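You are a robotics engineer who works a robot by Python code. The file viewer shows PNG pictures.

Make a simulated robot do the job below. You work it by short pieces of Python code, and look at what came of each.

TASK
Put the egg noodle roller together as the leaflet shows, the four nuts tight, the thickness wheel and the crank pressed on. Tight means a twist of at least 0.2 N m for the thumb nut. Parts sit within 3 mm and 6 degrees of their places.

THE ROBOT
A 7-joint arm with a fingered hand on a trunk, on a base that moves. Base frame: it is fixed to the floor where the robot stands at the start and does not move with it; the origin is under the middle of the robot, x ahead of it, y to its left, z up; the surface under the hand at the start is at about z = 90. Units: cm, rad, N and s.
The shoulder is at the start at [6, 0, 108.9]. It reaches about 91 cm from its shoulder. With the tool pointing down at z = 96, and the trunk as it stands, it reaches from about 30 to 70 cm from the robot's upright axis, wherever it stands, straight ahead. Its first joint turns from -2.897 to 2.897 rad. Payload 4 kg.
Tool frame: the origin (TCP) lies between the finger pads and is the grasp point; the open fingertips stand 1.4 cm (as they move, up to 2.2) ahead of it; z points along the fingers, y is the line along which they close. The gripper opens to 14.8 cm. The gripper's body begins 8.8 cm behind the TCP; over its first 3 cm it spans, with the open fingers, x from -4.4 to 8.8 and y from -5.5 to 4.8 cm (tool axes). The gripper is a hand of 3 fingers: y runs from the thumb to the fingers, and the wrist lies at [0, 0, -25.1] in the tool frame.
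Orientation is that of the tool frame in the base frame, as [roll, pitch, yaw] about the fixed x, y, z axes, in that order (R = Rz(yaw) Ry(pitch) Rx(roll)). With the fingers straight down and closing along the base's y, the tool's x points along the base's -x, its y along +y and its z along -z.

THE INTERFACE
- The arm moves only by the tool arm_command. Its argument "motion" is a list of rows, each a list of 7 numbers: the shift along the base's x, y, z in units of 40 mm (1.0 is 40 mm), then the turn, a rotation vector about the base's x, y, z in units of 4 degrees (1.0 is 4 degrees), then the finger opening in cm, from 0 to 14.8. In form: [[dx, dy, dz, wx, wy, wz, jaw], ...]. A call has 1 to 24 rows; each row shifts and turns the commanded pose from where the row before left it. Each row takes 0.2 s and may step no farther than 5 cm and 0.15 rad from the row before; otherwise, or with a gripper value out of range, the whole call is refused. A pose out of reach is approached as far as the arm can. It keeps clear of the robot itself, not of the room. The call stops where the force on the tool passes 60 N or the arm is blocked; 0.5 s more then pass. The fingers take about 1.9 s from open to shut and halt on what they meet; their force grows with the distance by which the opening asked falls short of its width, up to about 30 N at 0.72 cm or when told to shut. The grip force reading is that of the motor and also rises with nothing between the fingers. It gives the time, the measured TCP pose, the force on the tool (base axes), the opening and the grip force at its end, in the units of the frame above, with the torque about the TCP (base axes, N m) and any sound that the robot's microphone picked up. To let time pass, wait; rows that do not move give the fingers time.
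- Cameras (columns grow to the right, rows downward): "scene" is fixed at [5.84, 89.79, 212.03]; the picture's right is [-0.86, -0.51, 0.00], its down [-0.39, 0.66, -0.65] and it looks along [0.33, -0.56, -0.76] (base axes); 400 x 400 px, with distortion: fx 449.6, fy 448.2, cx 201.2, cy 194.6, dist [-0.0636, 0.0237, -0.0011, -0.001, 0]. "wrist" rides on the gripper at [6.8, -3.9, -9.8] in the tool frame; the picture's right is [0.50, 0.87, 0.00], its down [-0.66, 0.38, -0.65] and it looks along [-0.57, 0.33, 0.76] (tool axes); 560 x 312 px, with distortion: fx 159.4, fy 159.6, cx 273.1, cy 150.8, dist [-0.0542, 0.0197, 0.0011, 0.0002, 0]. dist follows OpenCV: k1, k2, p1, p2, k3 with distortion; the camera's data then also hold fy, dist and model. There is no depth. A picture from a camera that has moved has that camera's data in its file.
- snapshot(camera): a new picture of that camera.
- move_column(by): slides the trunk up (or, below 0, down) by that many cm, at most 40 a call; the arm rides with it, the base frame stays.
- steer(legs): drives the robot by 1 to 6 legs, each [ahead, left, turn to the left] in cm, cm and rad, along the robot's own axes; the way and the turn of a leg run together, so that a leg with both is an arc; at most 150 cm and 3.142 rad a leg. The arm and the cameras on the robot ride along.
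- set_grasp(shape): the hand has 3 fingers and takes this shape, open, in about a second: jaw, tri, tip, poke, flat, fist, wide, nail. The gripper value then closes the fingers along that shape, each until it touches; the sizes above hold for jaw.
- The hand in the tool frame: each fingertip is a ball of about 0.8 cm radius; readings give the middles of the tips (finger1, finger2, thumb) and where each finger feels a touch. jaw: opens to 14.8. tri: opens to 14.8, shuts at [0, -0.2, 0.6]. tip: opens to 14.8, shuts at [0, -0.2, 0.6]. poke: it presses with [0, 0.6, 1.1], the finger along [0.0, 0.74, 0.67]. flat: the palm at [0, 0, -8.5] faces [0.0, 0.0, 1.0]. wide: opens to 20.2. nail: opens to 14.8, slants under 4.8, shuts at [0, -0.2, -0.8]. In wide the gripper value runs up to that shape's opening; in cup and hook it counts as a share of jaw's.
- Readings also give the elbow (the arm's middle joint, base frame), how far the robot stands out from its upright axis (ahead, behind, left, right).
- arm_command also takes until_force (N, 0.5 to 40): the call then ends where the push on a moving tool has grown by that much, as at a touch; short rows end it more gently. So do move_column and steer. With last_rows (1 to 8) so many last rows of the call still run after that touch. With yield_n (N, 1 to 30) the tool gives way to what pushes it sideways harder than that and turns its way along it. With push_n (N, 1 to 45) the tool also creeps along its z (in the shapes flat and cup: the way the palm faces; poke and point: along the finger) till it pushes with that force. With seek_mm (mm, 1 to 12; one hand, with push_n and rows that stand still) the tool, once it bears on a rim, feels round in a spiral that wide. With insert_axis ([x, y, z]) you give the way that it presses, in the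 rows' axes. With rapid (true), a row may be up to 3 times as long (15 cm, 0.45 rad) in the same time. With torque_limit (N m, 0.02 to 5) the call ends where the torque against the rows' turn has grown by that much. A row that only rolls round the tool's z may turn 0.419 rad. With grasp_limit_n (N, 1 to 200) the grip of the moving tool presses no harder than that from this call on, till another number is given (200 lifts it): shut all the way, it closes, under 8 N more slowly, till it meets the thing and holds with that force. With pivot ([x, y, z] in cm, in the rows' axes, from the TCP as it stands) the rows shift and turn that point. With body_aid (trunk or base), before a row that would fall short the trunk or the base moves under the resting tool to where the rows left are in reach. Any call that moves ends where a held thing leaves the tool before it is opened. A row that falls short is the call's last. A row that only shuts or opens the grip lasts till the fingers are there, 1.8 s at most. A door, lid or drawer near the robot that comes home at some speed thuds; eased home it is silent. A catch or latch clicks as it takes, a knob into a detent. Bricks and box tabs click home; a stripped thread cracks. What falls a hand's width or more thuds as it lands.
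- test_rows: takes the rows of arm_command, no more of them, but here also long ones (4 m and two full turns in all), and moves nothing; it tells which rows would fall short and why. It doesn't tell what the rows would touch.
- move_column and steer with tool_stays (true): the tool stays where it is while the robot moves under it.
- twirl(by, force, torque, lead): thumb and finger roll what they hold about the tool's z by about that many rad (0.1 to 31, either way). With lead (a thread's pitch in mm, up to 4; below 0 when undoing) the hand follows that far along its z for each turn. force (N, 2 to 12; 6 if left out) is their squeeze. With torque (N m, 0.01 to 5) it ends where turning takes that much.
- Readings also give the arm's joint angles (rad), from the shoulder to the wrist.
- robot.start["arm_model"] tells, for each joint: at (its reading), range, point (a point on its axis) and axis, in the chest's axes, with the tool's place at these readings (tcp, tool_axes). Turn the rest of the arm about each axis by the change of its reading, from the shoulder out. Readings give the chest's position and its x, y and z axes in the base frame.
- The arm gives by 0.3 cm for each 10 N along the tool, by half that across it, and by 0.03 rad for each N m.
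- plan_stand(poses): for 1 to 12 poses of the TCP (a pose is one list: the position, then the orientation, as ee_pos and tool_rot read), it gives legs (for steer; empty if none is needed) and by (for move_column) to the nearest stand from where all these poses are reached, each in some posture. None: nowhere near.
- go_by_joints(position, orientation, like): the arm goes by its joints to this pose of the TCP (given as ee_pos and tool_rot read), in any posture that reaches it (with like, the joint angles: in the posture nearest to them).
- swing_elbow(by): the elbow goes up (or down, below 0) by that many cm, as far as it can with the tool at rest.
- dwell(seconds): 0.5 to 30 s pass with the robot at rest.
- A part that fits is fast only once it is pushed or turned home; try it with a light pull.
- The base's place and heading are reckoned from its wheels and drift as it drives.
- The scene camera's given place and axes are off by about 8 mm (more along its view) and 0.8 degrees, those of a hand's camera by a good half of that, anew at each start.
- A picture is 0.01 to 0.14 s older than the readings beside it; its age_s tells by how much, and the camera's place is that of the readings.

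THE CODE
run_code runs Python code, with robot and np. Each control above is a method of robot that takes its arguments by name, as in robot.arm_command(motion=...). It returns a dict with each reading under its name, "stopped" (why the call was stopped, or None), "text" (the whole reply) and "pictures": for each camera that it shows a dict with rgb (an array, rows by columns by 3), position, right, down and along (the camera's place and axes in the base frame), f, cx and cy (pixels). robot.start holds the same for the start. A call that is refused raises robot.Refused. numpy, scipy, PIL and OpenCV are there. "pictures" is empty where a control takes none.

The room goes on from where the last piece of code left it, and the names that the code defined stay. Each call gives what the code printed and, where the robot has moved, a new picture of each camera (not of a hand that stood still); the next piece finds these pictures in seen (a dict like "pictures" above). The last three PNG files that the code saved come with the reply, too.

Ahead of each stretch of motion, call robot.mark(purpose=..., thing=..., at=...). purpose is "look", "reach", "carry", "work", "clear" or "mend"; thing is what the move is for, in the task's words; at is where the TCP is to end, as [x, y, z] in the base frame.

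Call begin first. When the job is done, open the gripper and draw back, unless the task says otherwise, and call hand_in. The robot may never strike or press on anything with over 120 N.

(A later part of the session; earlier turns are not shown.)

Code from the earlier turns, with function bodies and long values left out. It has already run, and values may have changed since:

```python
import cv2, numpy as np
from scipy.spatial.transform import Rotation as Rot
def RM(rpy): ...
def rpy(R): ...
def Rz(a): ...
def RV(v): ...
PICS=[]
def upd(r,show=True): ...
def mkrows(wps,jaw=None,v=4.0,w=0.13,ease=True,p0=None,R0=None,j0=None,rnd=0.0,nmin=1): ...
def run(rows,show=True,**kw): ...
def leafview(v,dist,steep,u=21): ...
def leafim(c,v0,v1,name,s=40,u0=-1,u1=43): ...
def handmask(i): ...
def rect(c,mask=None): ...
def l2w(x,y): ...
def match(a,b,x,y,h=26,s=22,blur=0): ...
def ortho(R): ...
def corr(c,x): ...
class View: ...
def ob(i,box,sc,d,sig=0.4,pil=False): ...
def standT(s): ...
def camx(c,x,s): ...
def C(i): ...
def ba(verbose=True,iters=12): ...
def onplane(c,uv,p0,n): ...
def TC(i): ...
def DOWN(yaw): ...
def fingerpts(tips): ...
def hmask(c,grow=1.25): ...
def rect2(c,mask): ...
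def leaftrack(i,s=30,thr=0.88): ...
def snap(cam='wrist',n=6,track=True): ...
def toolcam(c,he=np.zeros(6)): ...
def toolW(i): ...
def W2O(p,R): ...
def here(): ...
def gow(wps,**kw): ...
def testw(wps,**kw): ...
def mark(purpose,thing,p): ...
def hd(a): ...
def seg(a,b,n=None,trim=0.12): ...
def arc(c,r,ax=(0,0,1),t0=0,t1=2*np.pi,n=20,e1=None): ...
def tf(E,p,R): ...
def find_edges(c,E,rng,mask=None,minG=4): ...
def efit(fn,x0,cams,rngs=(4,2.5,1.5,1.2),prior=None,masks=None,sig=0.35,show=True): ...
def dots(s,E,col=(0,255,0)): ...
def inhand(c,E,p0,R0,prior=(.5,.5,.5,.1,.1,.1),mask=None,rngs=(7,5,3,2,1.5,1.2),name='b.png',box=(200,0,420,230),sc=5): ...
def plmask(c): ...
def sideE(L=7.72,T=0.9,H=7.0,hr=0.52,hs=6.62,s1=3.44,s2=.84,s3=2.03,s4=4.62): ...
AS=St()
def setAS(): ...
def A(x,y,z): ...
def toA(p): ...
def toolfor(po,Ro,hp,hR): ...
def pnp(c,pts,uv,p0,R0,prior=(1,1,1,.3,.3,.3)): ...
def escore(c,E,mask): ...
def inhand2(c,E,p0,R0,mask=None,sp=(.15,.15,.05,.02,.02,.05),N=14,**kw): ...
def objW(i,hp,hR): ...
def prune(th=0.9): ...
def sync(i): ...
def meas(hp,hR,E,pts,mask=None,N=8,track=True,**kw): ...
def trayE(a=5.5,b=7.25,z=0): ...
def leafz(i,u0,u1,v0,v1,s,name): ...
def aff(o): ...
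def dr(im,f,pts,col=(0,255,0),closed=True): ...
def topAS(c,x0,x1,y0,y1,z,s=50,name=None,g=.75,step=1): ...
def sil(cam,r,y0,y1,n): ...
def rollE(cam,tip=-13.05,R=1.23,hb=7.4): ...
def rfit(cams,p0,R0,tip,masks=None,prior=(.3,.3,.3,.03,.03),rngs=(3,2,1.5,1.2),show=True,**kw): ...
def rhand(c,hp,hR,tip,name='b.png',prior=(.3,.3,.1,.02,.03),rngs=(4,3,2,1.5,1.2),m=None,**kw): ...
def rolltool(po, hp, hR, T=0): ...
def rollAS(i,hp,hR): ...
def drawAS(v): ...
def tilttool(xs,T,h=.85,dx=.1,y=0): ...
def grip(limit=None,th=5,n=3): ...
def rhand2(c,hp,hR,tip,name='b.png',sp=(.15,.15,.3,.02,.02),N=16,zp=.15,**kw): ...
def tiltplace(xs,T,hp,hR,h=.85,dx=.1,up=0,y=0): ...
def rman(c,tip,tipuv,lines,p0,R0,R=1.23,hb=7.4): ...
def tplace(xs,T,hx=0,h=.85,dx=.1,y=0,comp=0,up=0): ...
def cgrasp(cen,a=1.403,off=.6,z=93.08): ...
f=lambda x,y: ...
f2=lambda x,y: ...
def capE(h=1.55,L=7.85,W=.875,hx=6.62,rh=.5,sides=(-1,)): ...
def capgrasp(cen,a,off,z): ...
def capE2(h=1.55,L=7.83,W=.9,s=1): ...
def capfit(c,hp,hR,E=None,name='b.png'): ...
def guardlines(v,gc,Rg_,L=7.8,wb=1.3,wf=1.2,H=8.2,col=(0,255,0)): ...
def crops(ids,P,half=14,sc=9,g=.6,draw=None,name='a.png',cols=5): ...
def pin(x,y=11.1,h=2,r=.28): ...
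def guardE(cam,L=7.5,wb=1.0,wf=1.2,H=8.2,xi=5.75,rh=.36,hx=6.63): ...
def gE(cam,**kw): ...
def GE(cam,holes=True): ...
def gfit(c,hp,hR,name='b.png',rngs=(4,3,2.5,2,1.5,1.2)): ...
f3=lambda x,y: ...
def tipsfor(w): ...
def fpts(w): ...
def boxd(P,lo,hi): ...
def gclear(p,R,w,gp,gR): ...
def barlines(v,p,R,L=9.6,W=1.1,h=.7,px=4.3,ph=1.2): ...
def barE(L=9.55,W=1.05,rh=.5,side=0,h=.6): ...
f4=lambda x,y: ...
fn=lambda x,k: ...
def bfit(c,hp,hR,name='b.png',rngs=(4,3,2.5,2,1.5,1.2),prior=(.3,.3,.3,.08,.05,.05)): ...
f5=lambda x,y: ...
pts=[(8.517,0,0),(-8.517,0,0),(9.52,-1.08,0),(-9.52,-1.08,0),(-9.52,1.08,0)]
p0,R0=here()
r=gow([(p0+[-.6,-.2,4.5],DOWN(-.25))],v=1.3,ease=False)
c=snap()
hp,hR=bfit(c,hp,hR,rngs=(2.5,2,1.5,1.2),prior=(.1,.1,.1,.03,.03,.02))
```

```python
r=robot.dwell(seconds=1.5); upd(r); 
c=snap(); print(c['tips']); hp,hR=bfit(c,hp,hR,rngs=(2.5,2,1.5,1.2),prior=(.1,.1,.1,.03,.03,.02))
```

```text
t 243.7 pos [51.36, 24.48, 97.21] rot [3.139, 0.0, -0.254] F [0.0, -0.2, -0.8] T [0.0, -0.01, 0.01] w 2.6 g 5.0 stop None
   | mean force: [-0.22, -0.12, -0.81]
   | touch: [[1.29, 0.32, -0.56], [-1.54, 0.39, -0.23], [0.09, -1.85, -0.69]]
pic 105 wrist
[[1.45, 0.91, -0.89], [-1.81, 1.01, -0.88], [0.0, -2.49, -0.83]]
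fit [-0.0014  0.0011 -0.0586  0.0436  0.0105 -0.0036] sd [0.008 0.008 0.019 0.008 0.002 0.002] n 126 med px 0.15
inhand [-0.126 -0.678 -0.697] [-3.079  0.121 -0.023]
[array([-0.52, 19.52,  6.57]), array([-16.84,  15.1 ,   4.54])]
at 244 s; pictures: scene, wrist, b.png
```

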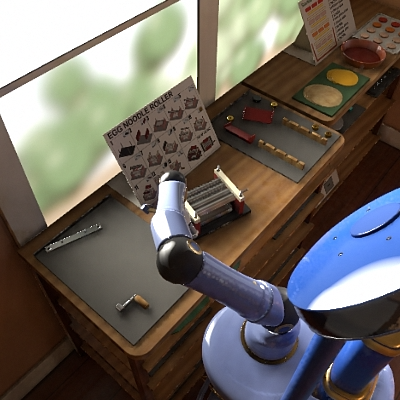

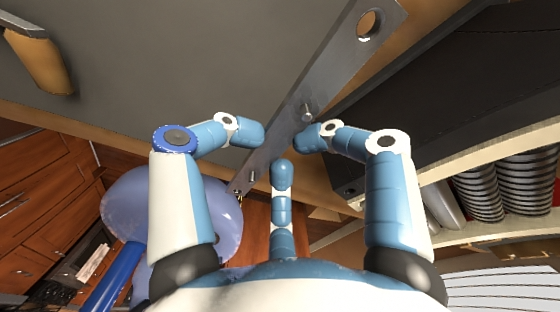

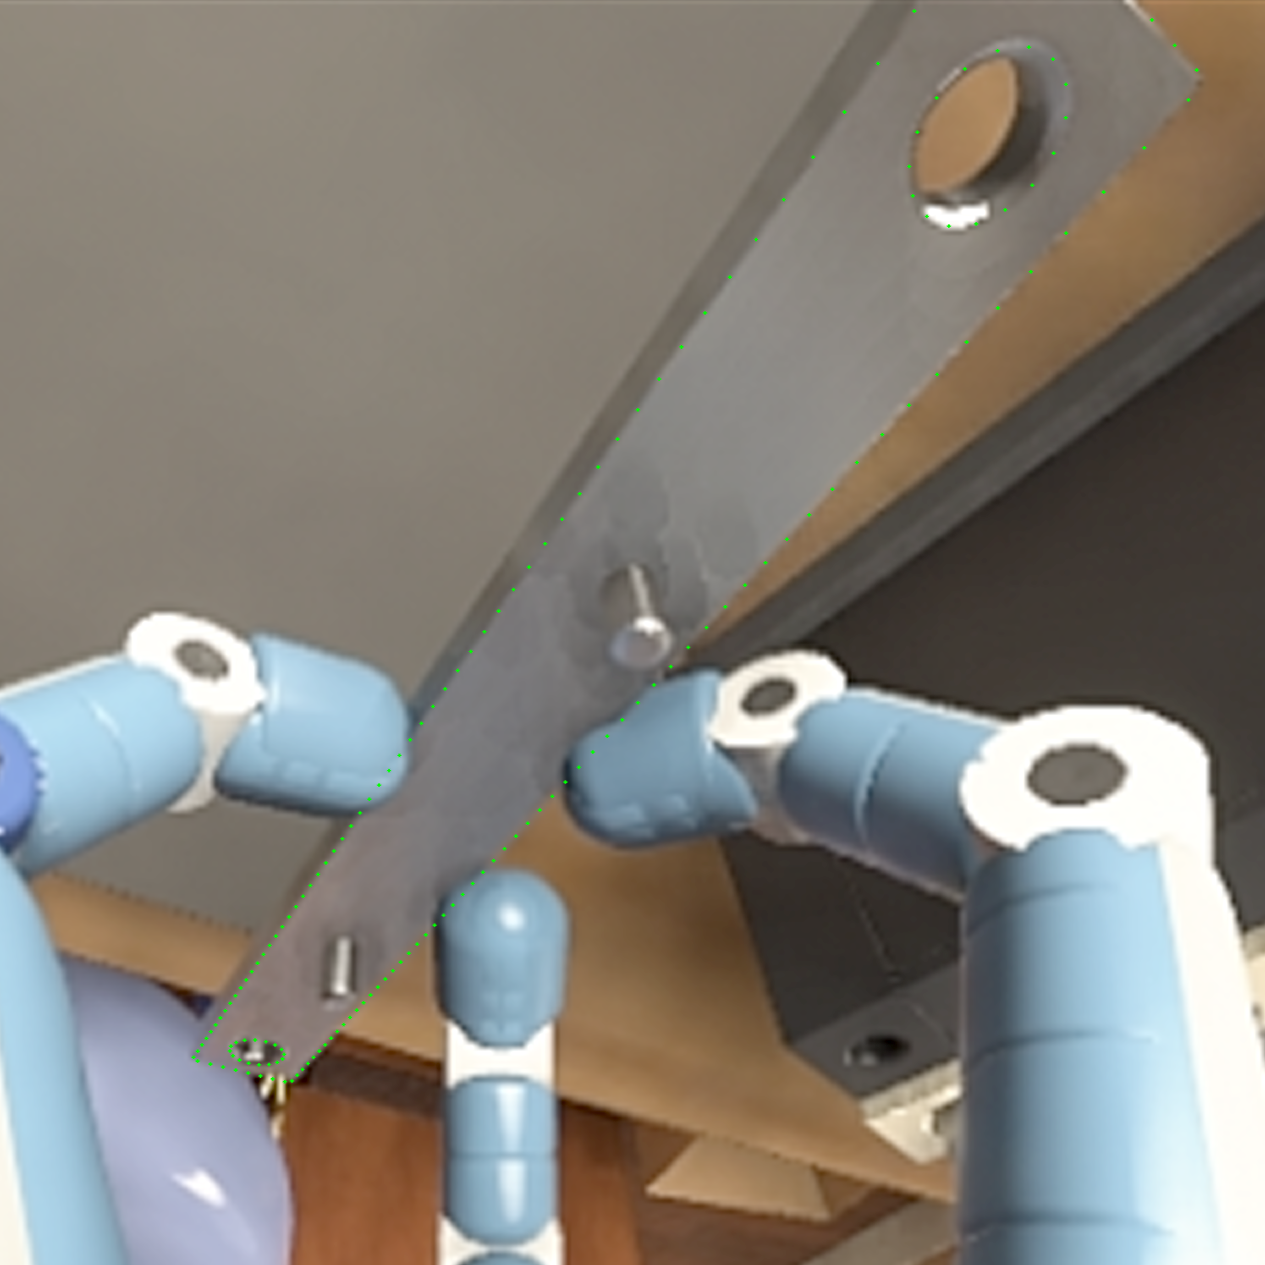

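```python
sync(105)
p0,R0=here()
Rbar=Rz(AS.a+np.pi/2)
p,R=toolfor(A(-AS.hx,0,10.6+.65+1.0),Rbar,hp,hR)
dR=Rot.from_matrix(R@R0.T).as_rotvec()
wps=[(p0+[-1.5,-.5,7.0],RV(.12*dR)@R0),(p+[1.5,8,2.0],RV(.75*dR)@R0),(p+[0,.5,1.0],R),(p,R)]
testw(wps)
r=gow(wps,v=3.2,w=.135,rnd=1.5)
c=snap(); print(c['tips']); leaftrack(c['id']); ba(False,iters=6); prune(); setAS()
hp,hR=bfit(c,hp,hR,rngs=(3,2.5,2,1.5,1.2),prior=(.1,.1,.1,.05,.05,.03))
drawAS(View(C(c['id']),(190,0,480,260),4.6,g=.7)).save('a.png')
```

```text
every row is in reach
fingertips at the last pose, as now bent (base frame): [[47.3, 9.5, 104.1], [45.8, 6.7, 104.5], [43.7, 9.9, 103.9]]
t 246.6 pos [45.81, 8.47, 103.17] rot [3.079, 0.119, 1.043] F [-0.2, 0.1, -0.5] T [-0.02, 0.0, 0.01] w 2.62 g 4.8 stop None
   | touch: [[1.33, 0.29, -0.62], [-1.59, 0.38, -0.21], [0.14, -1.9, -0.67]]
   | joints allow a turn about the tool's z of: [4.189, -2.793]
pic 106 wrist
[[1.45, 0.91, -0.89], [-1.81, 1.01, -0.88], [0.0, -2.49, -0.83]]
leaf 106 10 [ 0.23 -0.1 ]
he [-0.5434  0.1145 -0.183  -0.0043 -0.0062 -0.0067] sd [0.0165 0.0312 0.0318 0.0004 0.0005 0.0005]
sc [ 0.1103  0.3894  0.0284 -0.0008  0.0151 -0.0001] chi 362.8 1808 prior 138.4 tips [ 2.3  1.1 -2.5  0.3 -1.4 -1.4 -0.6 -0.4 -1.3  1.4 -0.9 -1.7]
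{1: array([-0.3338, -0.0594,  0.0017]), 2: array([-0.3418, -0.1419,  0.0044]), 3: array([-0.4275, -0.0326,  0.0039])}
pruned 1
AS [50.452  5.664 91.676] -0.4936 hx 6.626 hy 8.519 top 102.22
fit [-0.0169 -0.0409 -0.0709  0.0363  0.0008 -0.0028] sd [0.01  0.009 0.019 0.008 0.002 0.002] n 129 med px 0.18
inhand [-0.143 -0.719 -0.768] [-3.043  0.123 -0.021]
[array([-6.51,  8.48, 11.63]), array([-6.54, -8.55, 11.53])]
at 247 s; pictures: scene, wrist, b.png, a.png
```

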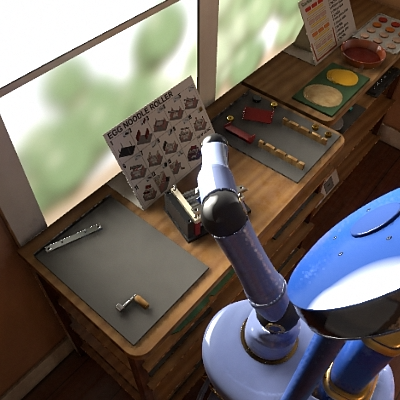

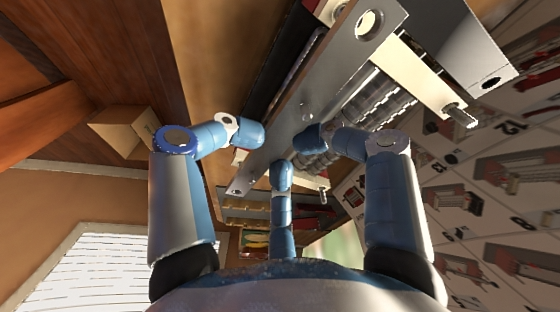

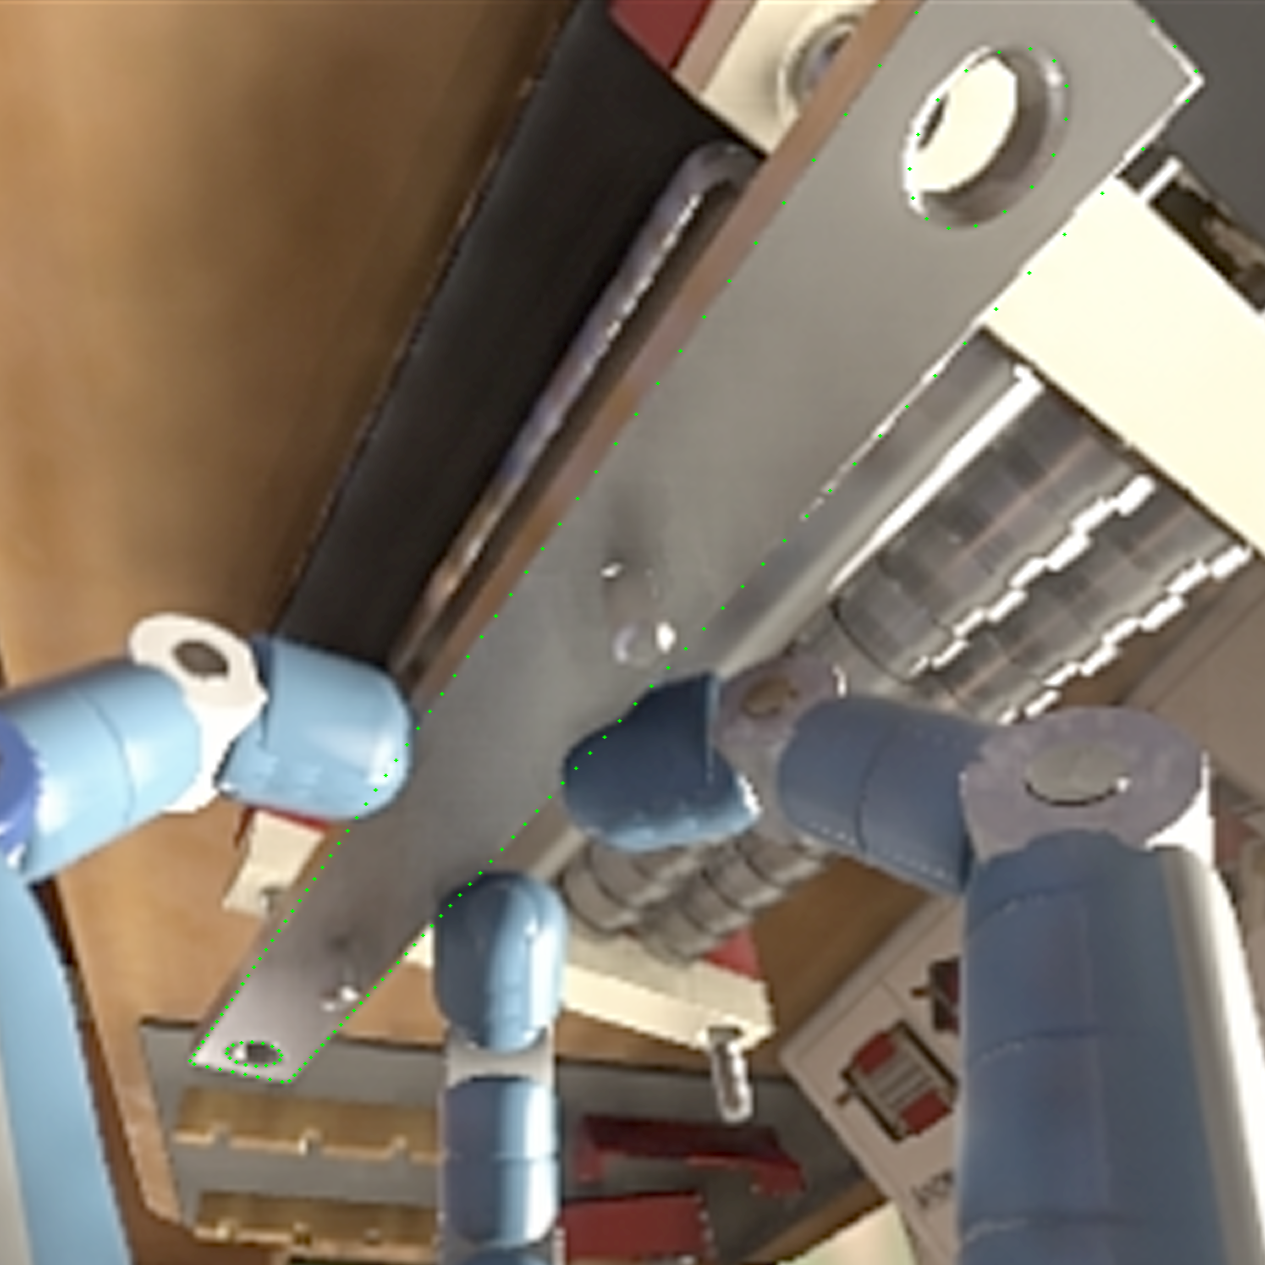

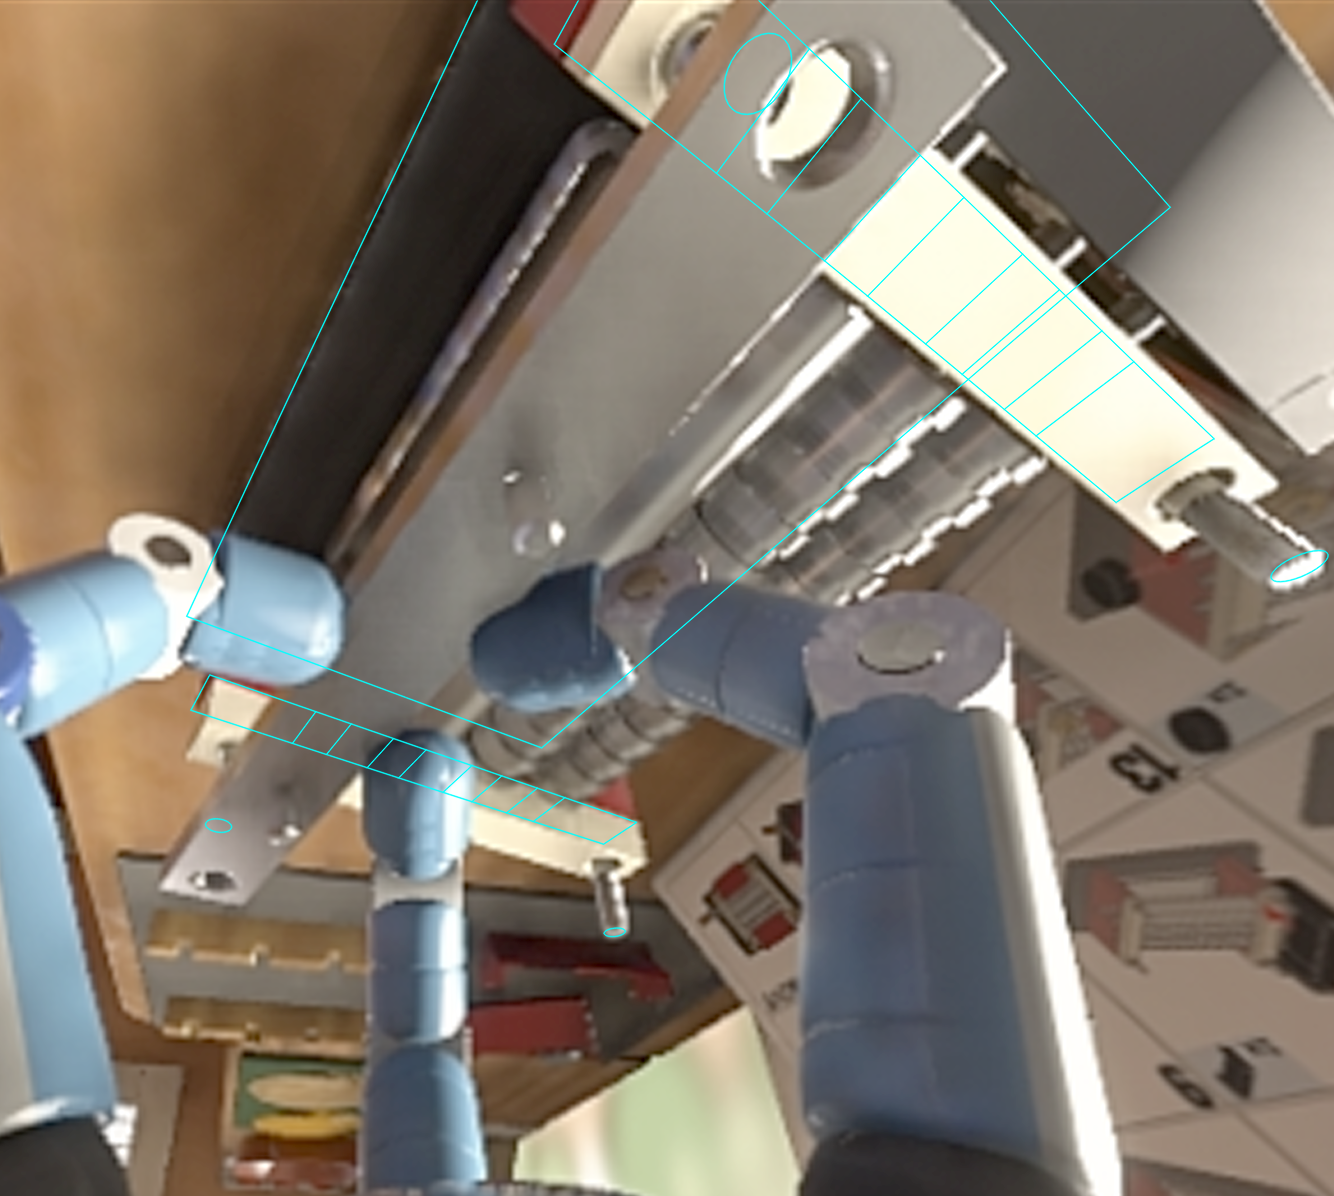

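```python
sync(106)
hRm=RV([-.015,0,0])@hR
p1,R=toolfor(A(-AS.hx,0,10.6+.62+.4),Rbar,hp,hRm)
p2=p1-[0,0,1.1]
r=gow([(p1,R),(p2,R)],v=.45,w=.04,until_force=2.5,ease=False)
c=snap(); hp,hR=bfit(c,hp,hR,rngs=(3,2.5,2,1.5,1.2),prior=(.1,.1,.1,.05,.05,.03))
```

```text
t 247.9 pos [45.72, 8.63, 102.34] rot [3.05, 0.122, 1.041] F [0.6, 1.0, -1.4] T [0.03, 0.01, 0.03] w 2.64 g 5.2 stop stopped in row 4: the force on the tool changed by as much as was asked; the commanded pose now lies on the row's line, as far along as the tool got
   | touch: [[1.27, 0.28, -0.65], [-1.61, 0.4, -0.14], [0.05, -1.89, -0.74]]
   | joints allow a turn about the tool's z of: [4.189, -2.793]
   | stopped in row 4: the force on the tool changed by as much as was asked; the commanded pose now lies on the row's line, as far along as the tool got
pic 107 wrist
fit [-0.0148  0.0202 -0.0431  0.0047 -0.0044  0.0118] sd [0.01  0.009 0.02  0.008 0.003 0.002] n 130 med px 0.17
inhand [-0.158 -0.699 -0.811] [-3.038  0.119 -0.009]
[array([-6.59,  8.58, 10.76]), array([-6.83, -8.45, 10.82])]
at 248 s; pictures: scene, wrist, b.png
```

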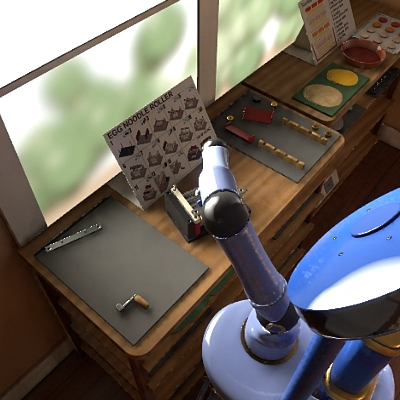

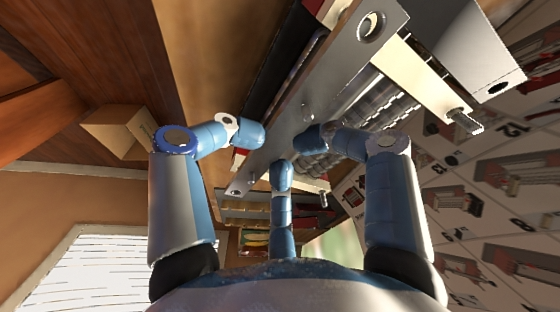

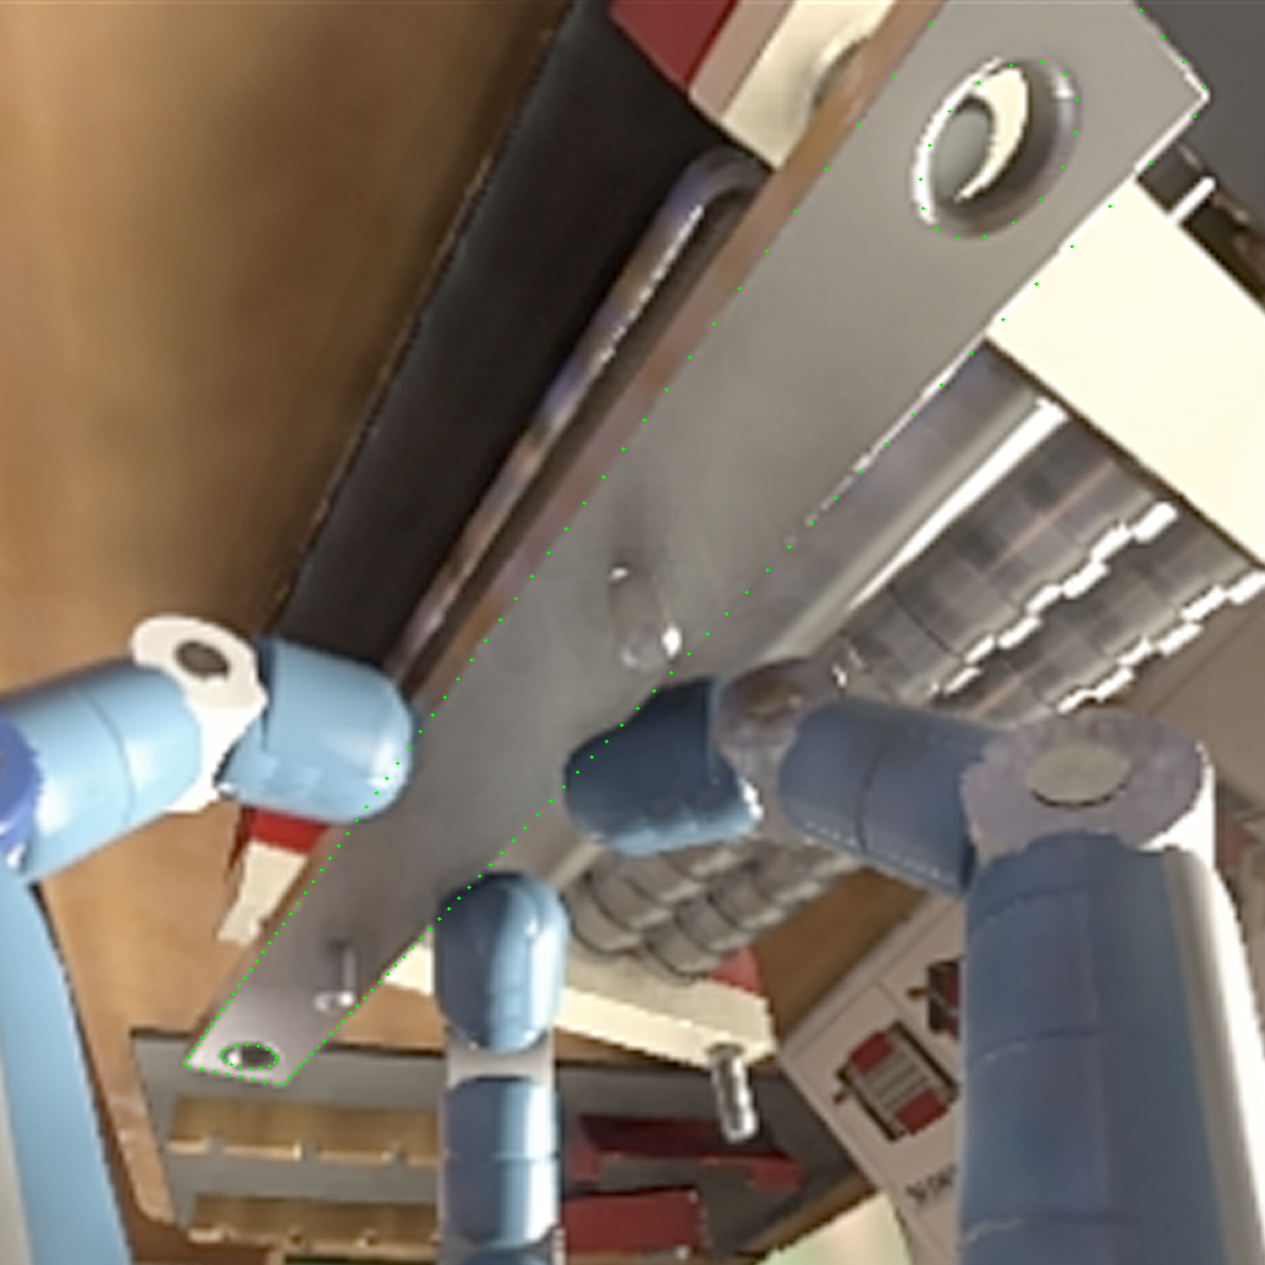

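```python
sync(107)
hRm=RV([-.015,0,0])@hR
p1,R=toolfor(A(-AS.hx,-.02,10.75+.62),Rbar,hp,hRm)
p2=p1-[0,0,.9]
rows=mkrows([W2O(p1,R)],v=.45,w=.04,ease=False)+mkrows([W2O(p2,R)],v=.3,ease=False,p0=W2O(p1,R)[0],R0=W2O(p1,R)[1])
r=run(rows,until_force=3.5)
c=snap(); hp,hR=bfit(c,hp,hR,rngs=(3,2.5,2,1.5,1.2),prior=(.1,.1,.1,.05,.05,.03))
```

```text
t 249.4 pos [45.77, 8.69, 101.45] rot [3.051, 0.122, 1.05] F [0.1, -0.5, -0.1] T [-0.02, 0.07, -0.01] w 2.64 g 4.8 stop None
   | touch: [[1.28, 0.27, -0.28], [-1.8, 0.39, -0.26], [0.14, -1.79, -0.41]]
   | joints allow a turn about the tool's z of: [4.189, -2.793]
pic 108 wrist
fit [-0.049  -0.0557  0.0125 -0.1212 -0.0373  0.0209] sd [0.016 0.014 0.032 0.017 0.004 0.003] n 105 med px 0.64
inhand [-0.207 -0.754 -0.799] [ 3.124  0.081 -0.   ]
[array([-6.6 ,  8.47,  9.55]), array([-6.88, -8.54, 10.27])]
at 249 s; pictures: scene, wrist, b.png
```

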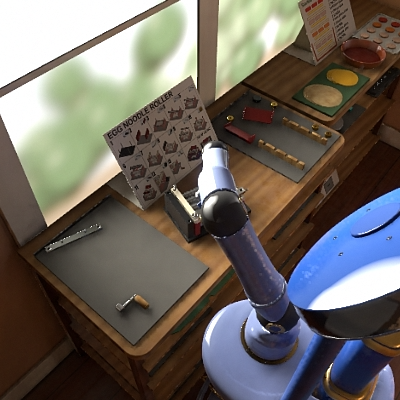

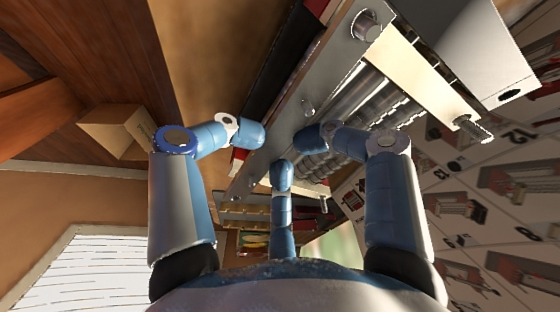

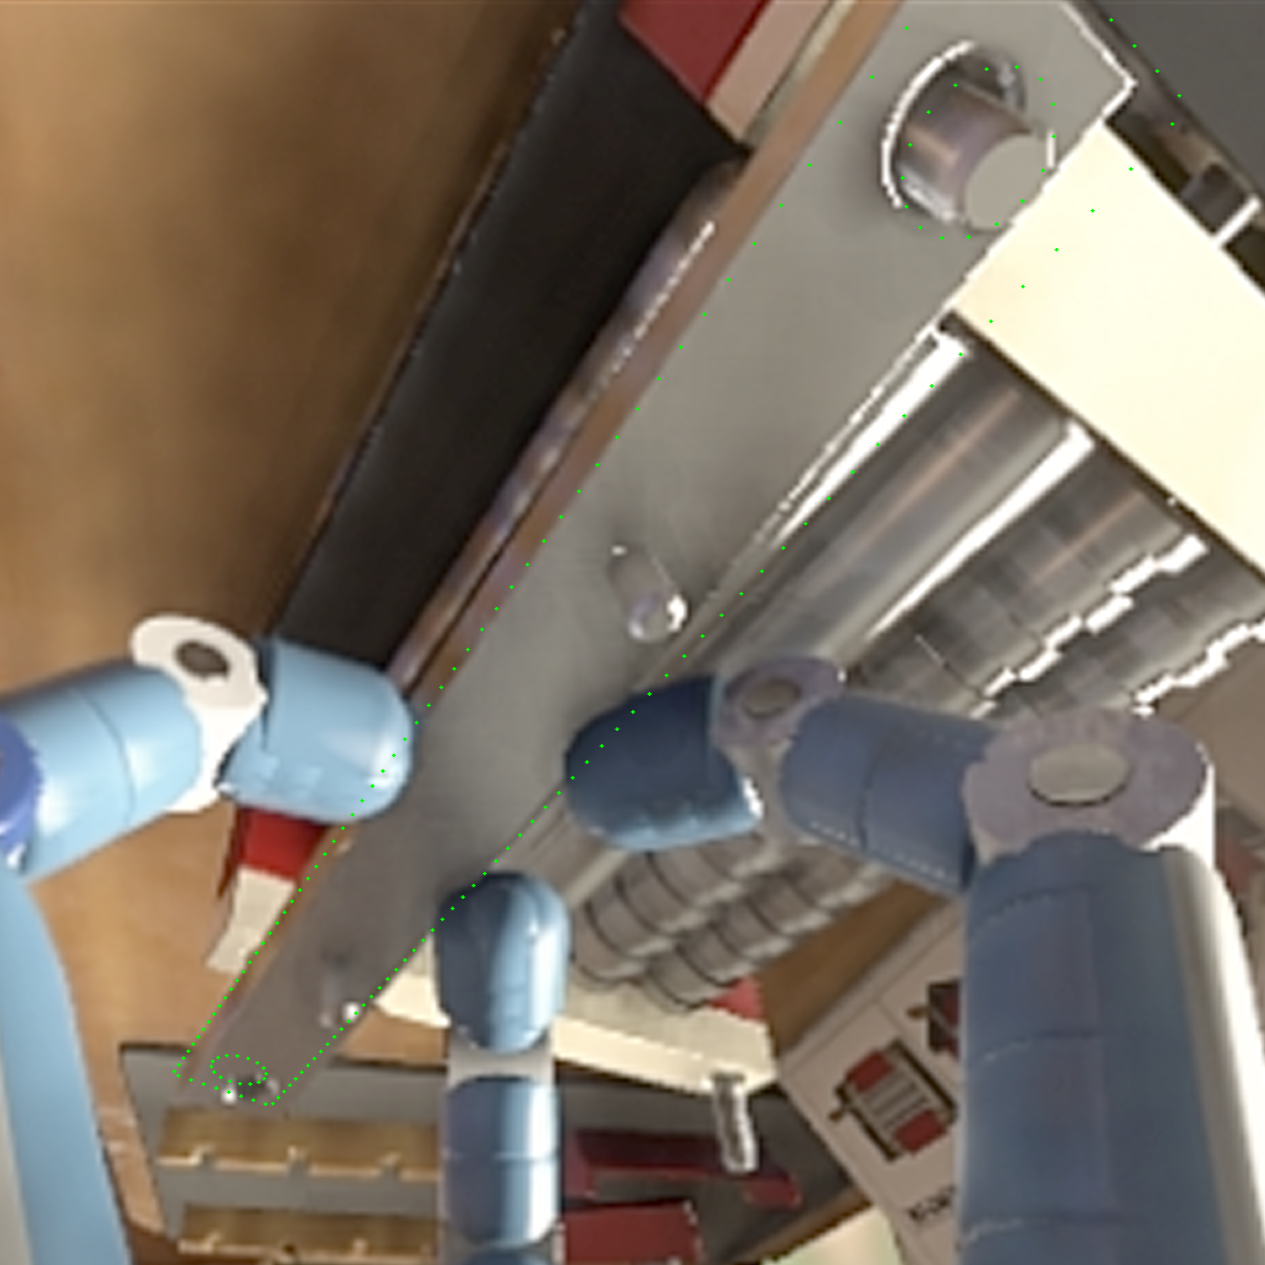

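```python
v=View(C(108),(205,165,265,225),16,g=.7); v.circ(A(-AS.hx,-AS.hy,10.6),.4,col=(0,255,255)); v.circ(A(-AS.hx,-AS.hy,8.2),.4,col=(0,255,255)); v.save('a.png')
v=View(C(107),(205,165,265,225),16,g=.7); v.circ(A(-AS.hx,-AS.hy,10.6),.4,col=(0,255,255)); v.circ(A(-AS.hx,-AS.hy,8.2),.4,col=(0,255,255)); v.save('b.png')
s=snap('scene'); View(C(s['id']),(160,160,260,250),10).save('c.png')
```

```text
pic 109 scene
at 249 s; pictures: a.png, b.png, c.png
```

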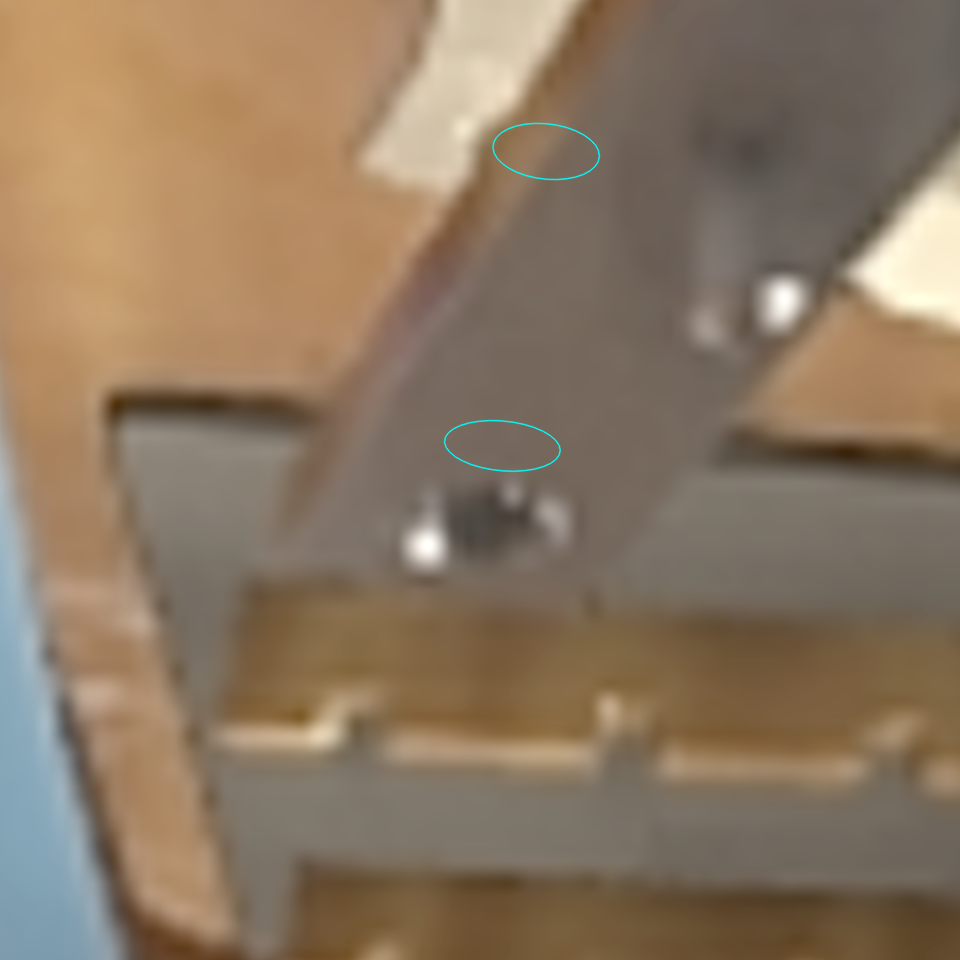

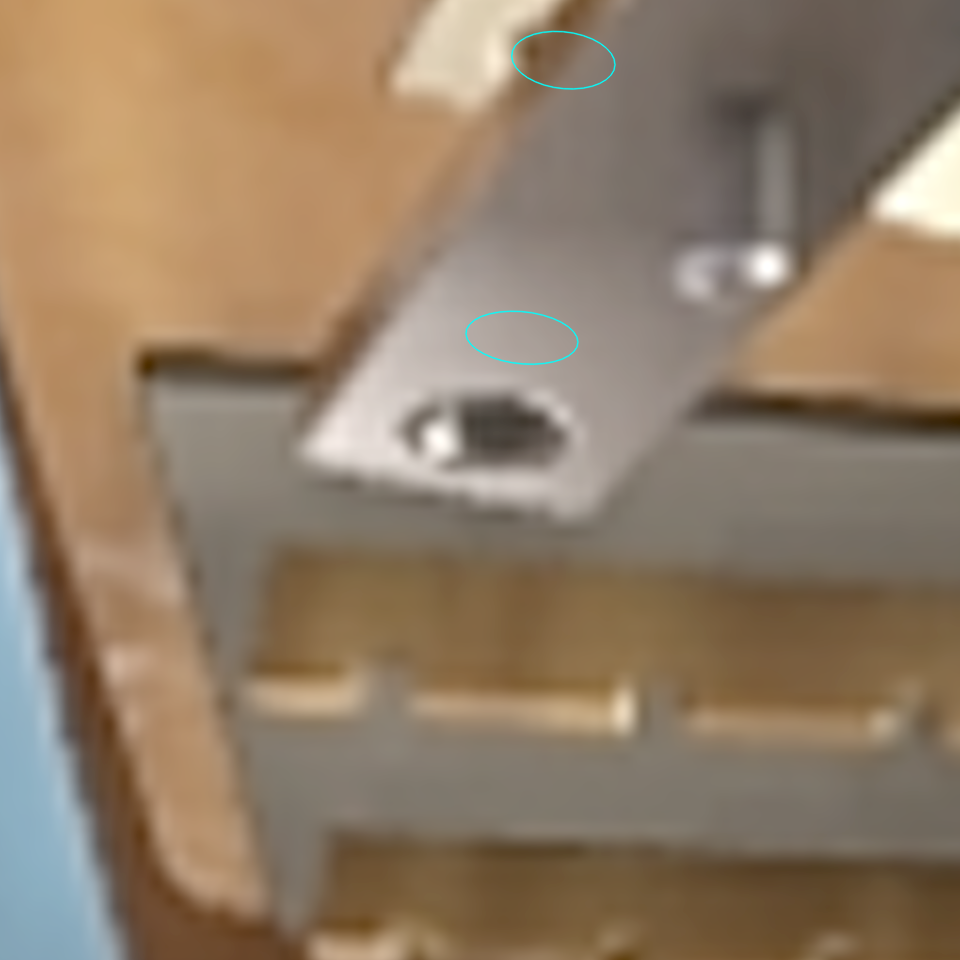

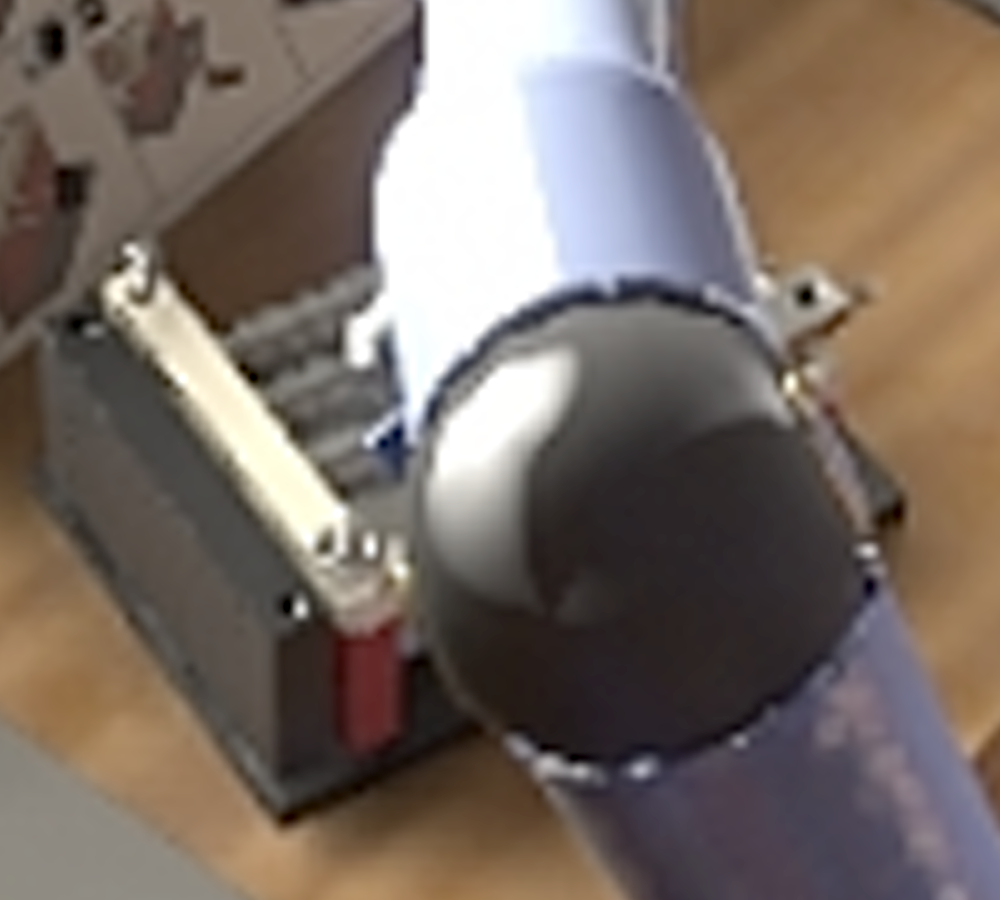

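```python
c=PICS[108]
f6=lambda x,y:[205+x/16,165+y/16]
pts=[(8.517,0,0),(-8.517,0,0),(9.52,-1.08,0),(-9.52,-1.08,0),(-9.52,1.08,0),(3.9,0,0),(-3.9,0,0)]
hp2,hR2=pnp(TC(c),pts,[f5(952,132),f6(492,528),f5(1133,83),f6(600,598),f6(285,568),f5(632,562),f6(738,150)],np.array([0,-.7,-.5]),RM([np.pi,0,0]),prior=(1,1,1,.1,.2,.1))
print(hp2,rpy(hR2))
hp2,hR2=bfit(c,hp2,hR2,rngs=(1.2,1.0),prior=(.05,.05,.05,.02,.01,.01))
v=drawAS(View(C(108),(190,0,500,260),4.4,g=.7)); v.save('a.png')
```

```text
pnp res [ 0.2  0.1 -0.4 -0.4 -0.4 -0.6 -1.1  0.8 -0.1 -0.3 -0.2  1.1  1.8 -0.7]
[-0.05585763 -0.59867869 -0.5650084 ] [-3.00670721  0.00968027 -0.01267094]
fit [ 0.0404 -0.0133 -0.0014  0.0212 -0.0094  0.0054] sd [0.012 0.008 0.02  0.007 0.003 0.001] n 131 med px 0.26
inhand [-0.015 -0.612 -0.566] [-2.985  0.001 -0.007]
[array([-6.54,  8.53,  8.63]), array([-6.82, -8.37, 10.71])]
at 249 s; pictures: b.png, a.png
```

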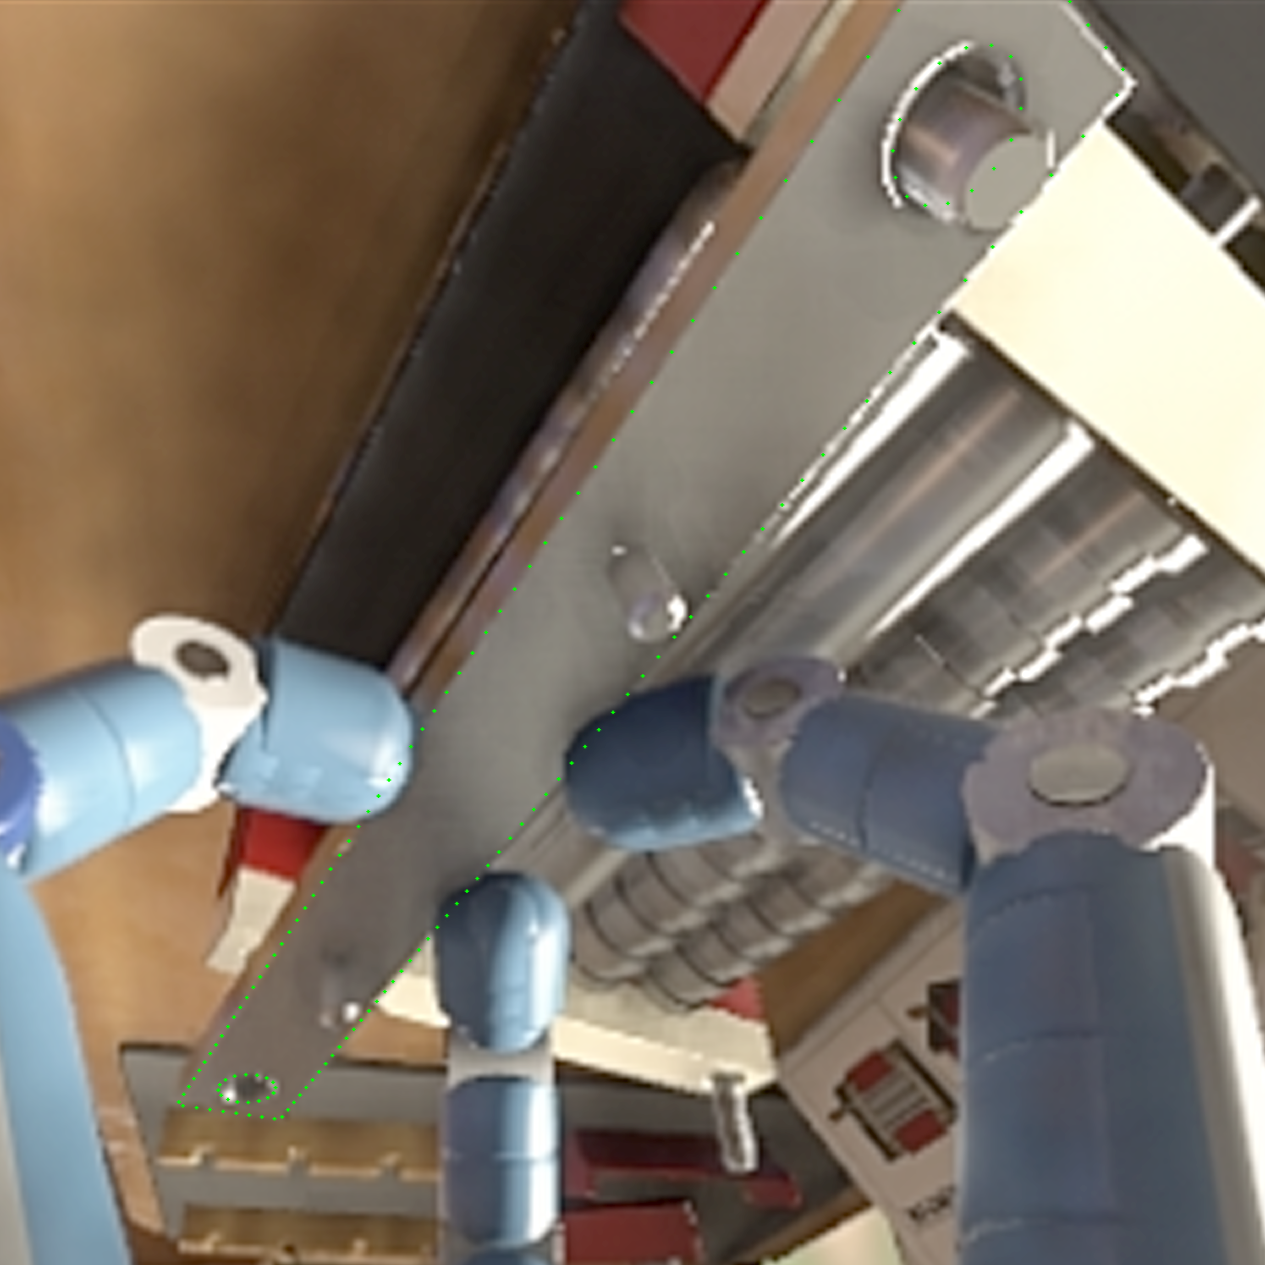

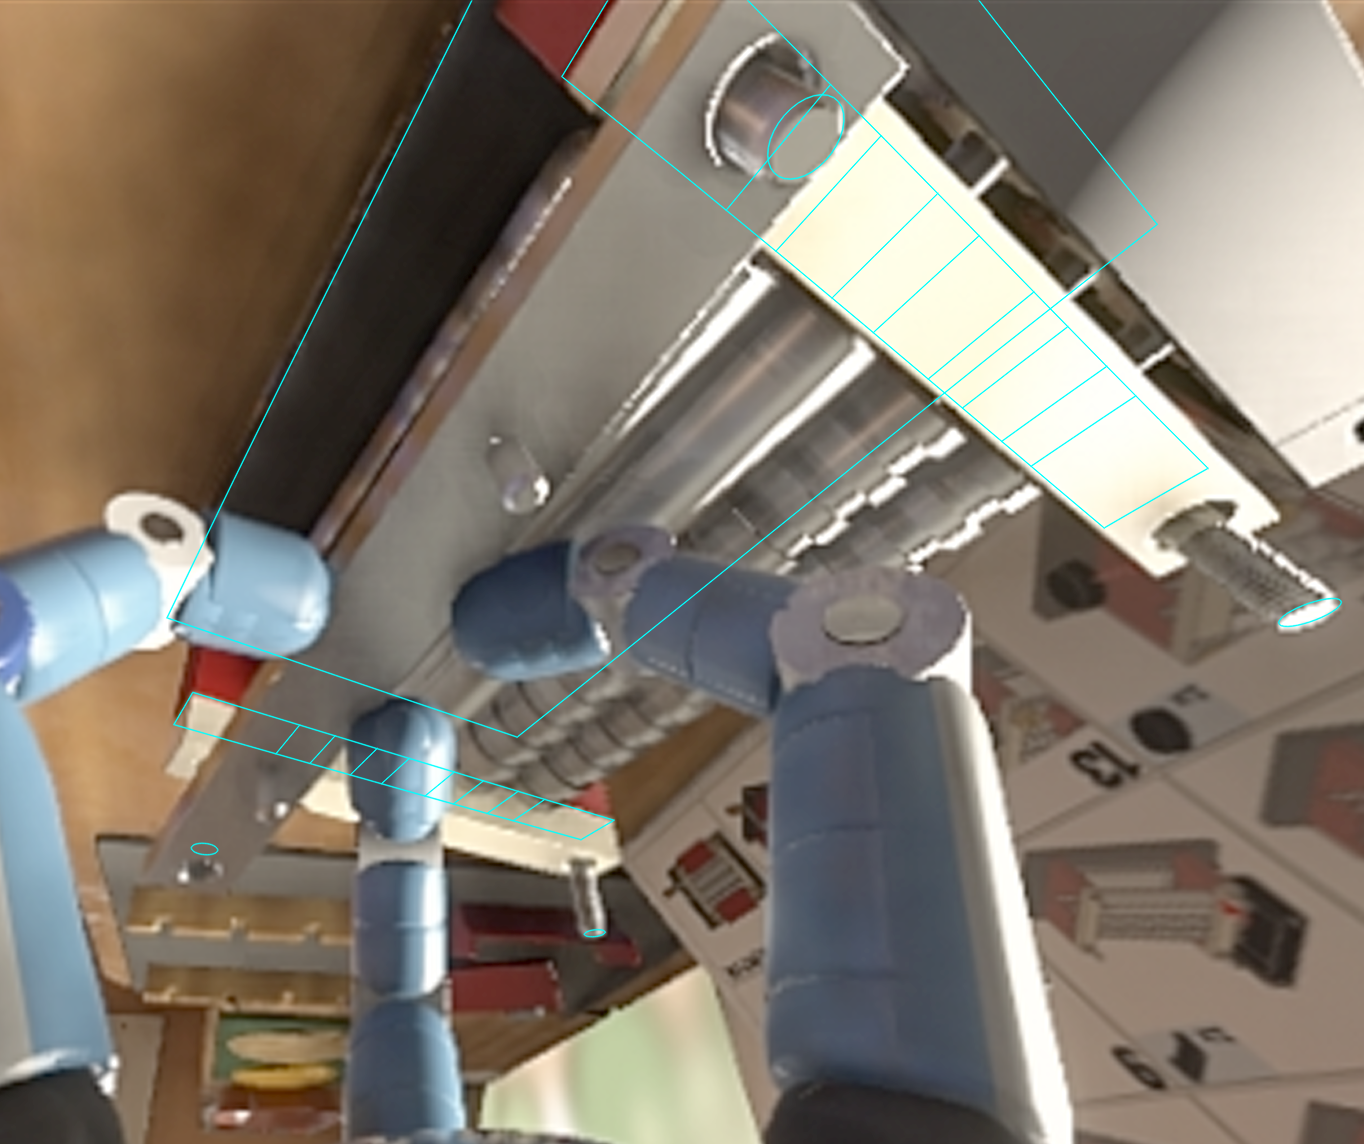

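```python
hp,hR=hp2,hR2
sync(108); p0,R0=here()
FLs=A(-AS.hx,AS.hy,9); FRs=A(-AS.hx,-AS.hy,10.7)
Q1=RV(.05*AS.R[:,0]); p=FRs+Q1@(p0-FRs); R=Q1@R0
Q2=Rz(.015); p=FLs+Q2@(p-FLs)-.08*AS.R[:,1]; R=Q2@R
print(toA(p)-toA(p0))
r=gow([(p,R)],v=.15,w=.02,ease=False,until_force=4)
c=snap(); print(c['tips'])
View(TC(c),(190,0,420,230),5.5,g=.7).save('b.png')
```

```text
[ 0.12582954 -0.03299693  0.43135159]
t 250.7 pos [45.83, 8.58, 101.82] rot [3.057, 0.067, 1.066] F [-0.1, 0.6, -0.3] T [-0.03, -0.01, -0.03] w 2.48 g 5.2 stop None
   | touch: [[1.13, 0.38, -0.08], [-1.34, 0.47, -0.25], [-0.08, -1.78, -0.51]]
   | joints allow a turn about the tool's z of: [4.189, -2.793]
pic 110 wrist
[[1.3, 1.01, -1.03], [-1.62, 0.95, -0.88], [-0.08, -2.38, -0.78]]
at 251 s; pictures: scene, wrist, b.png
```

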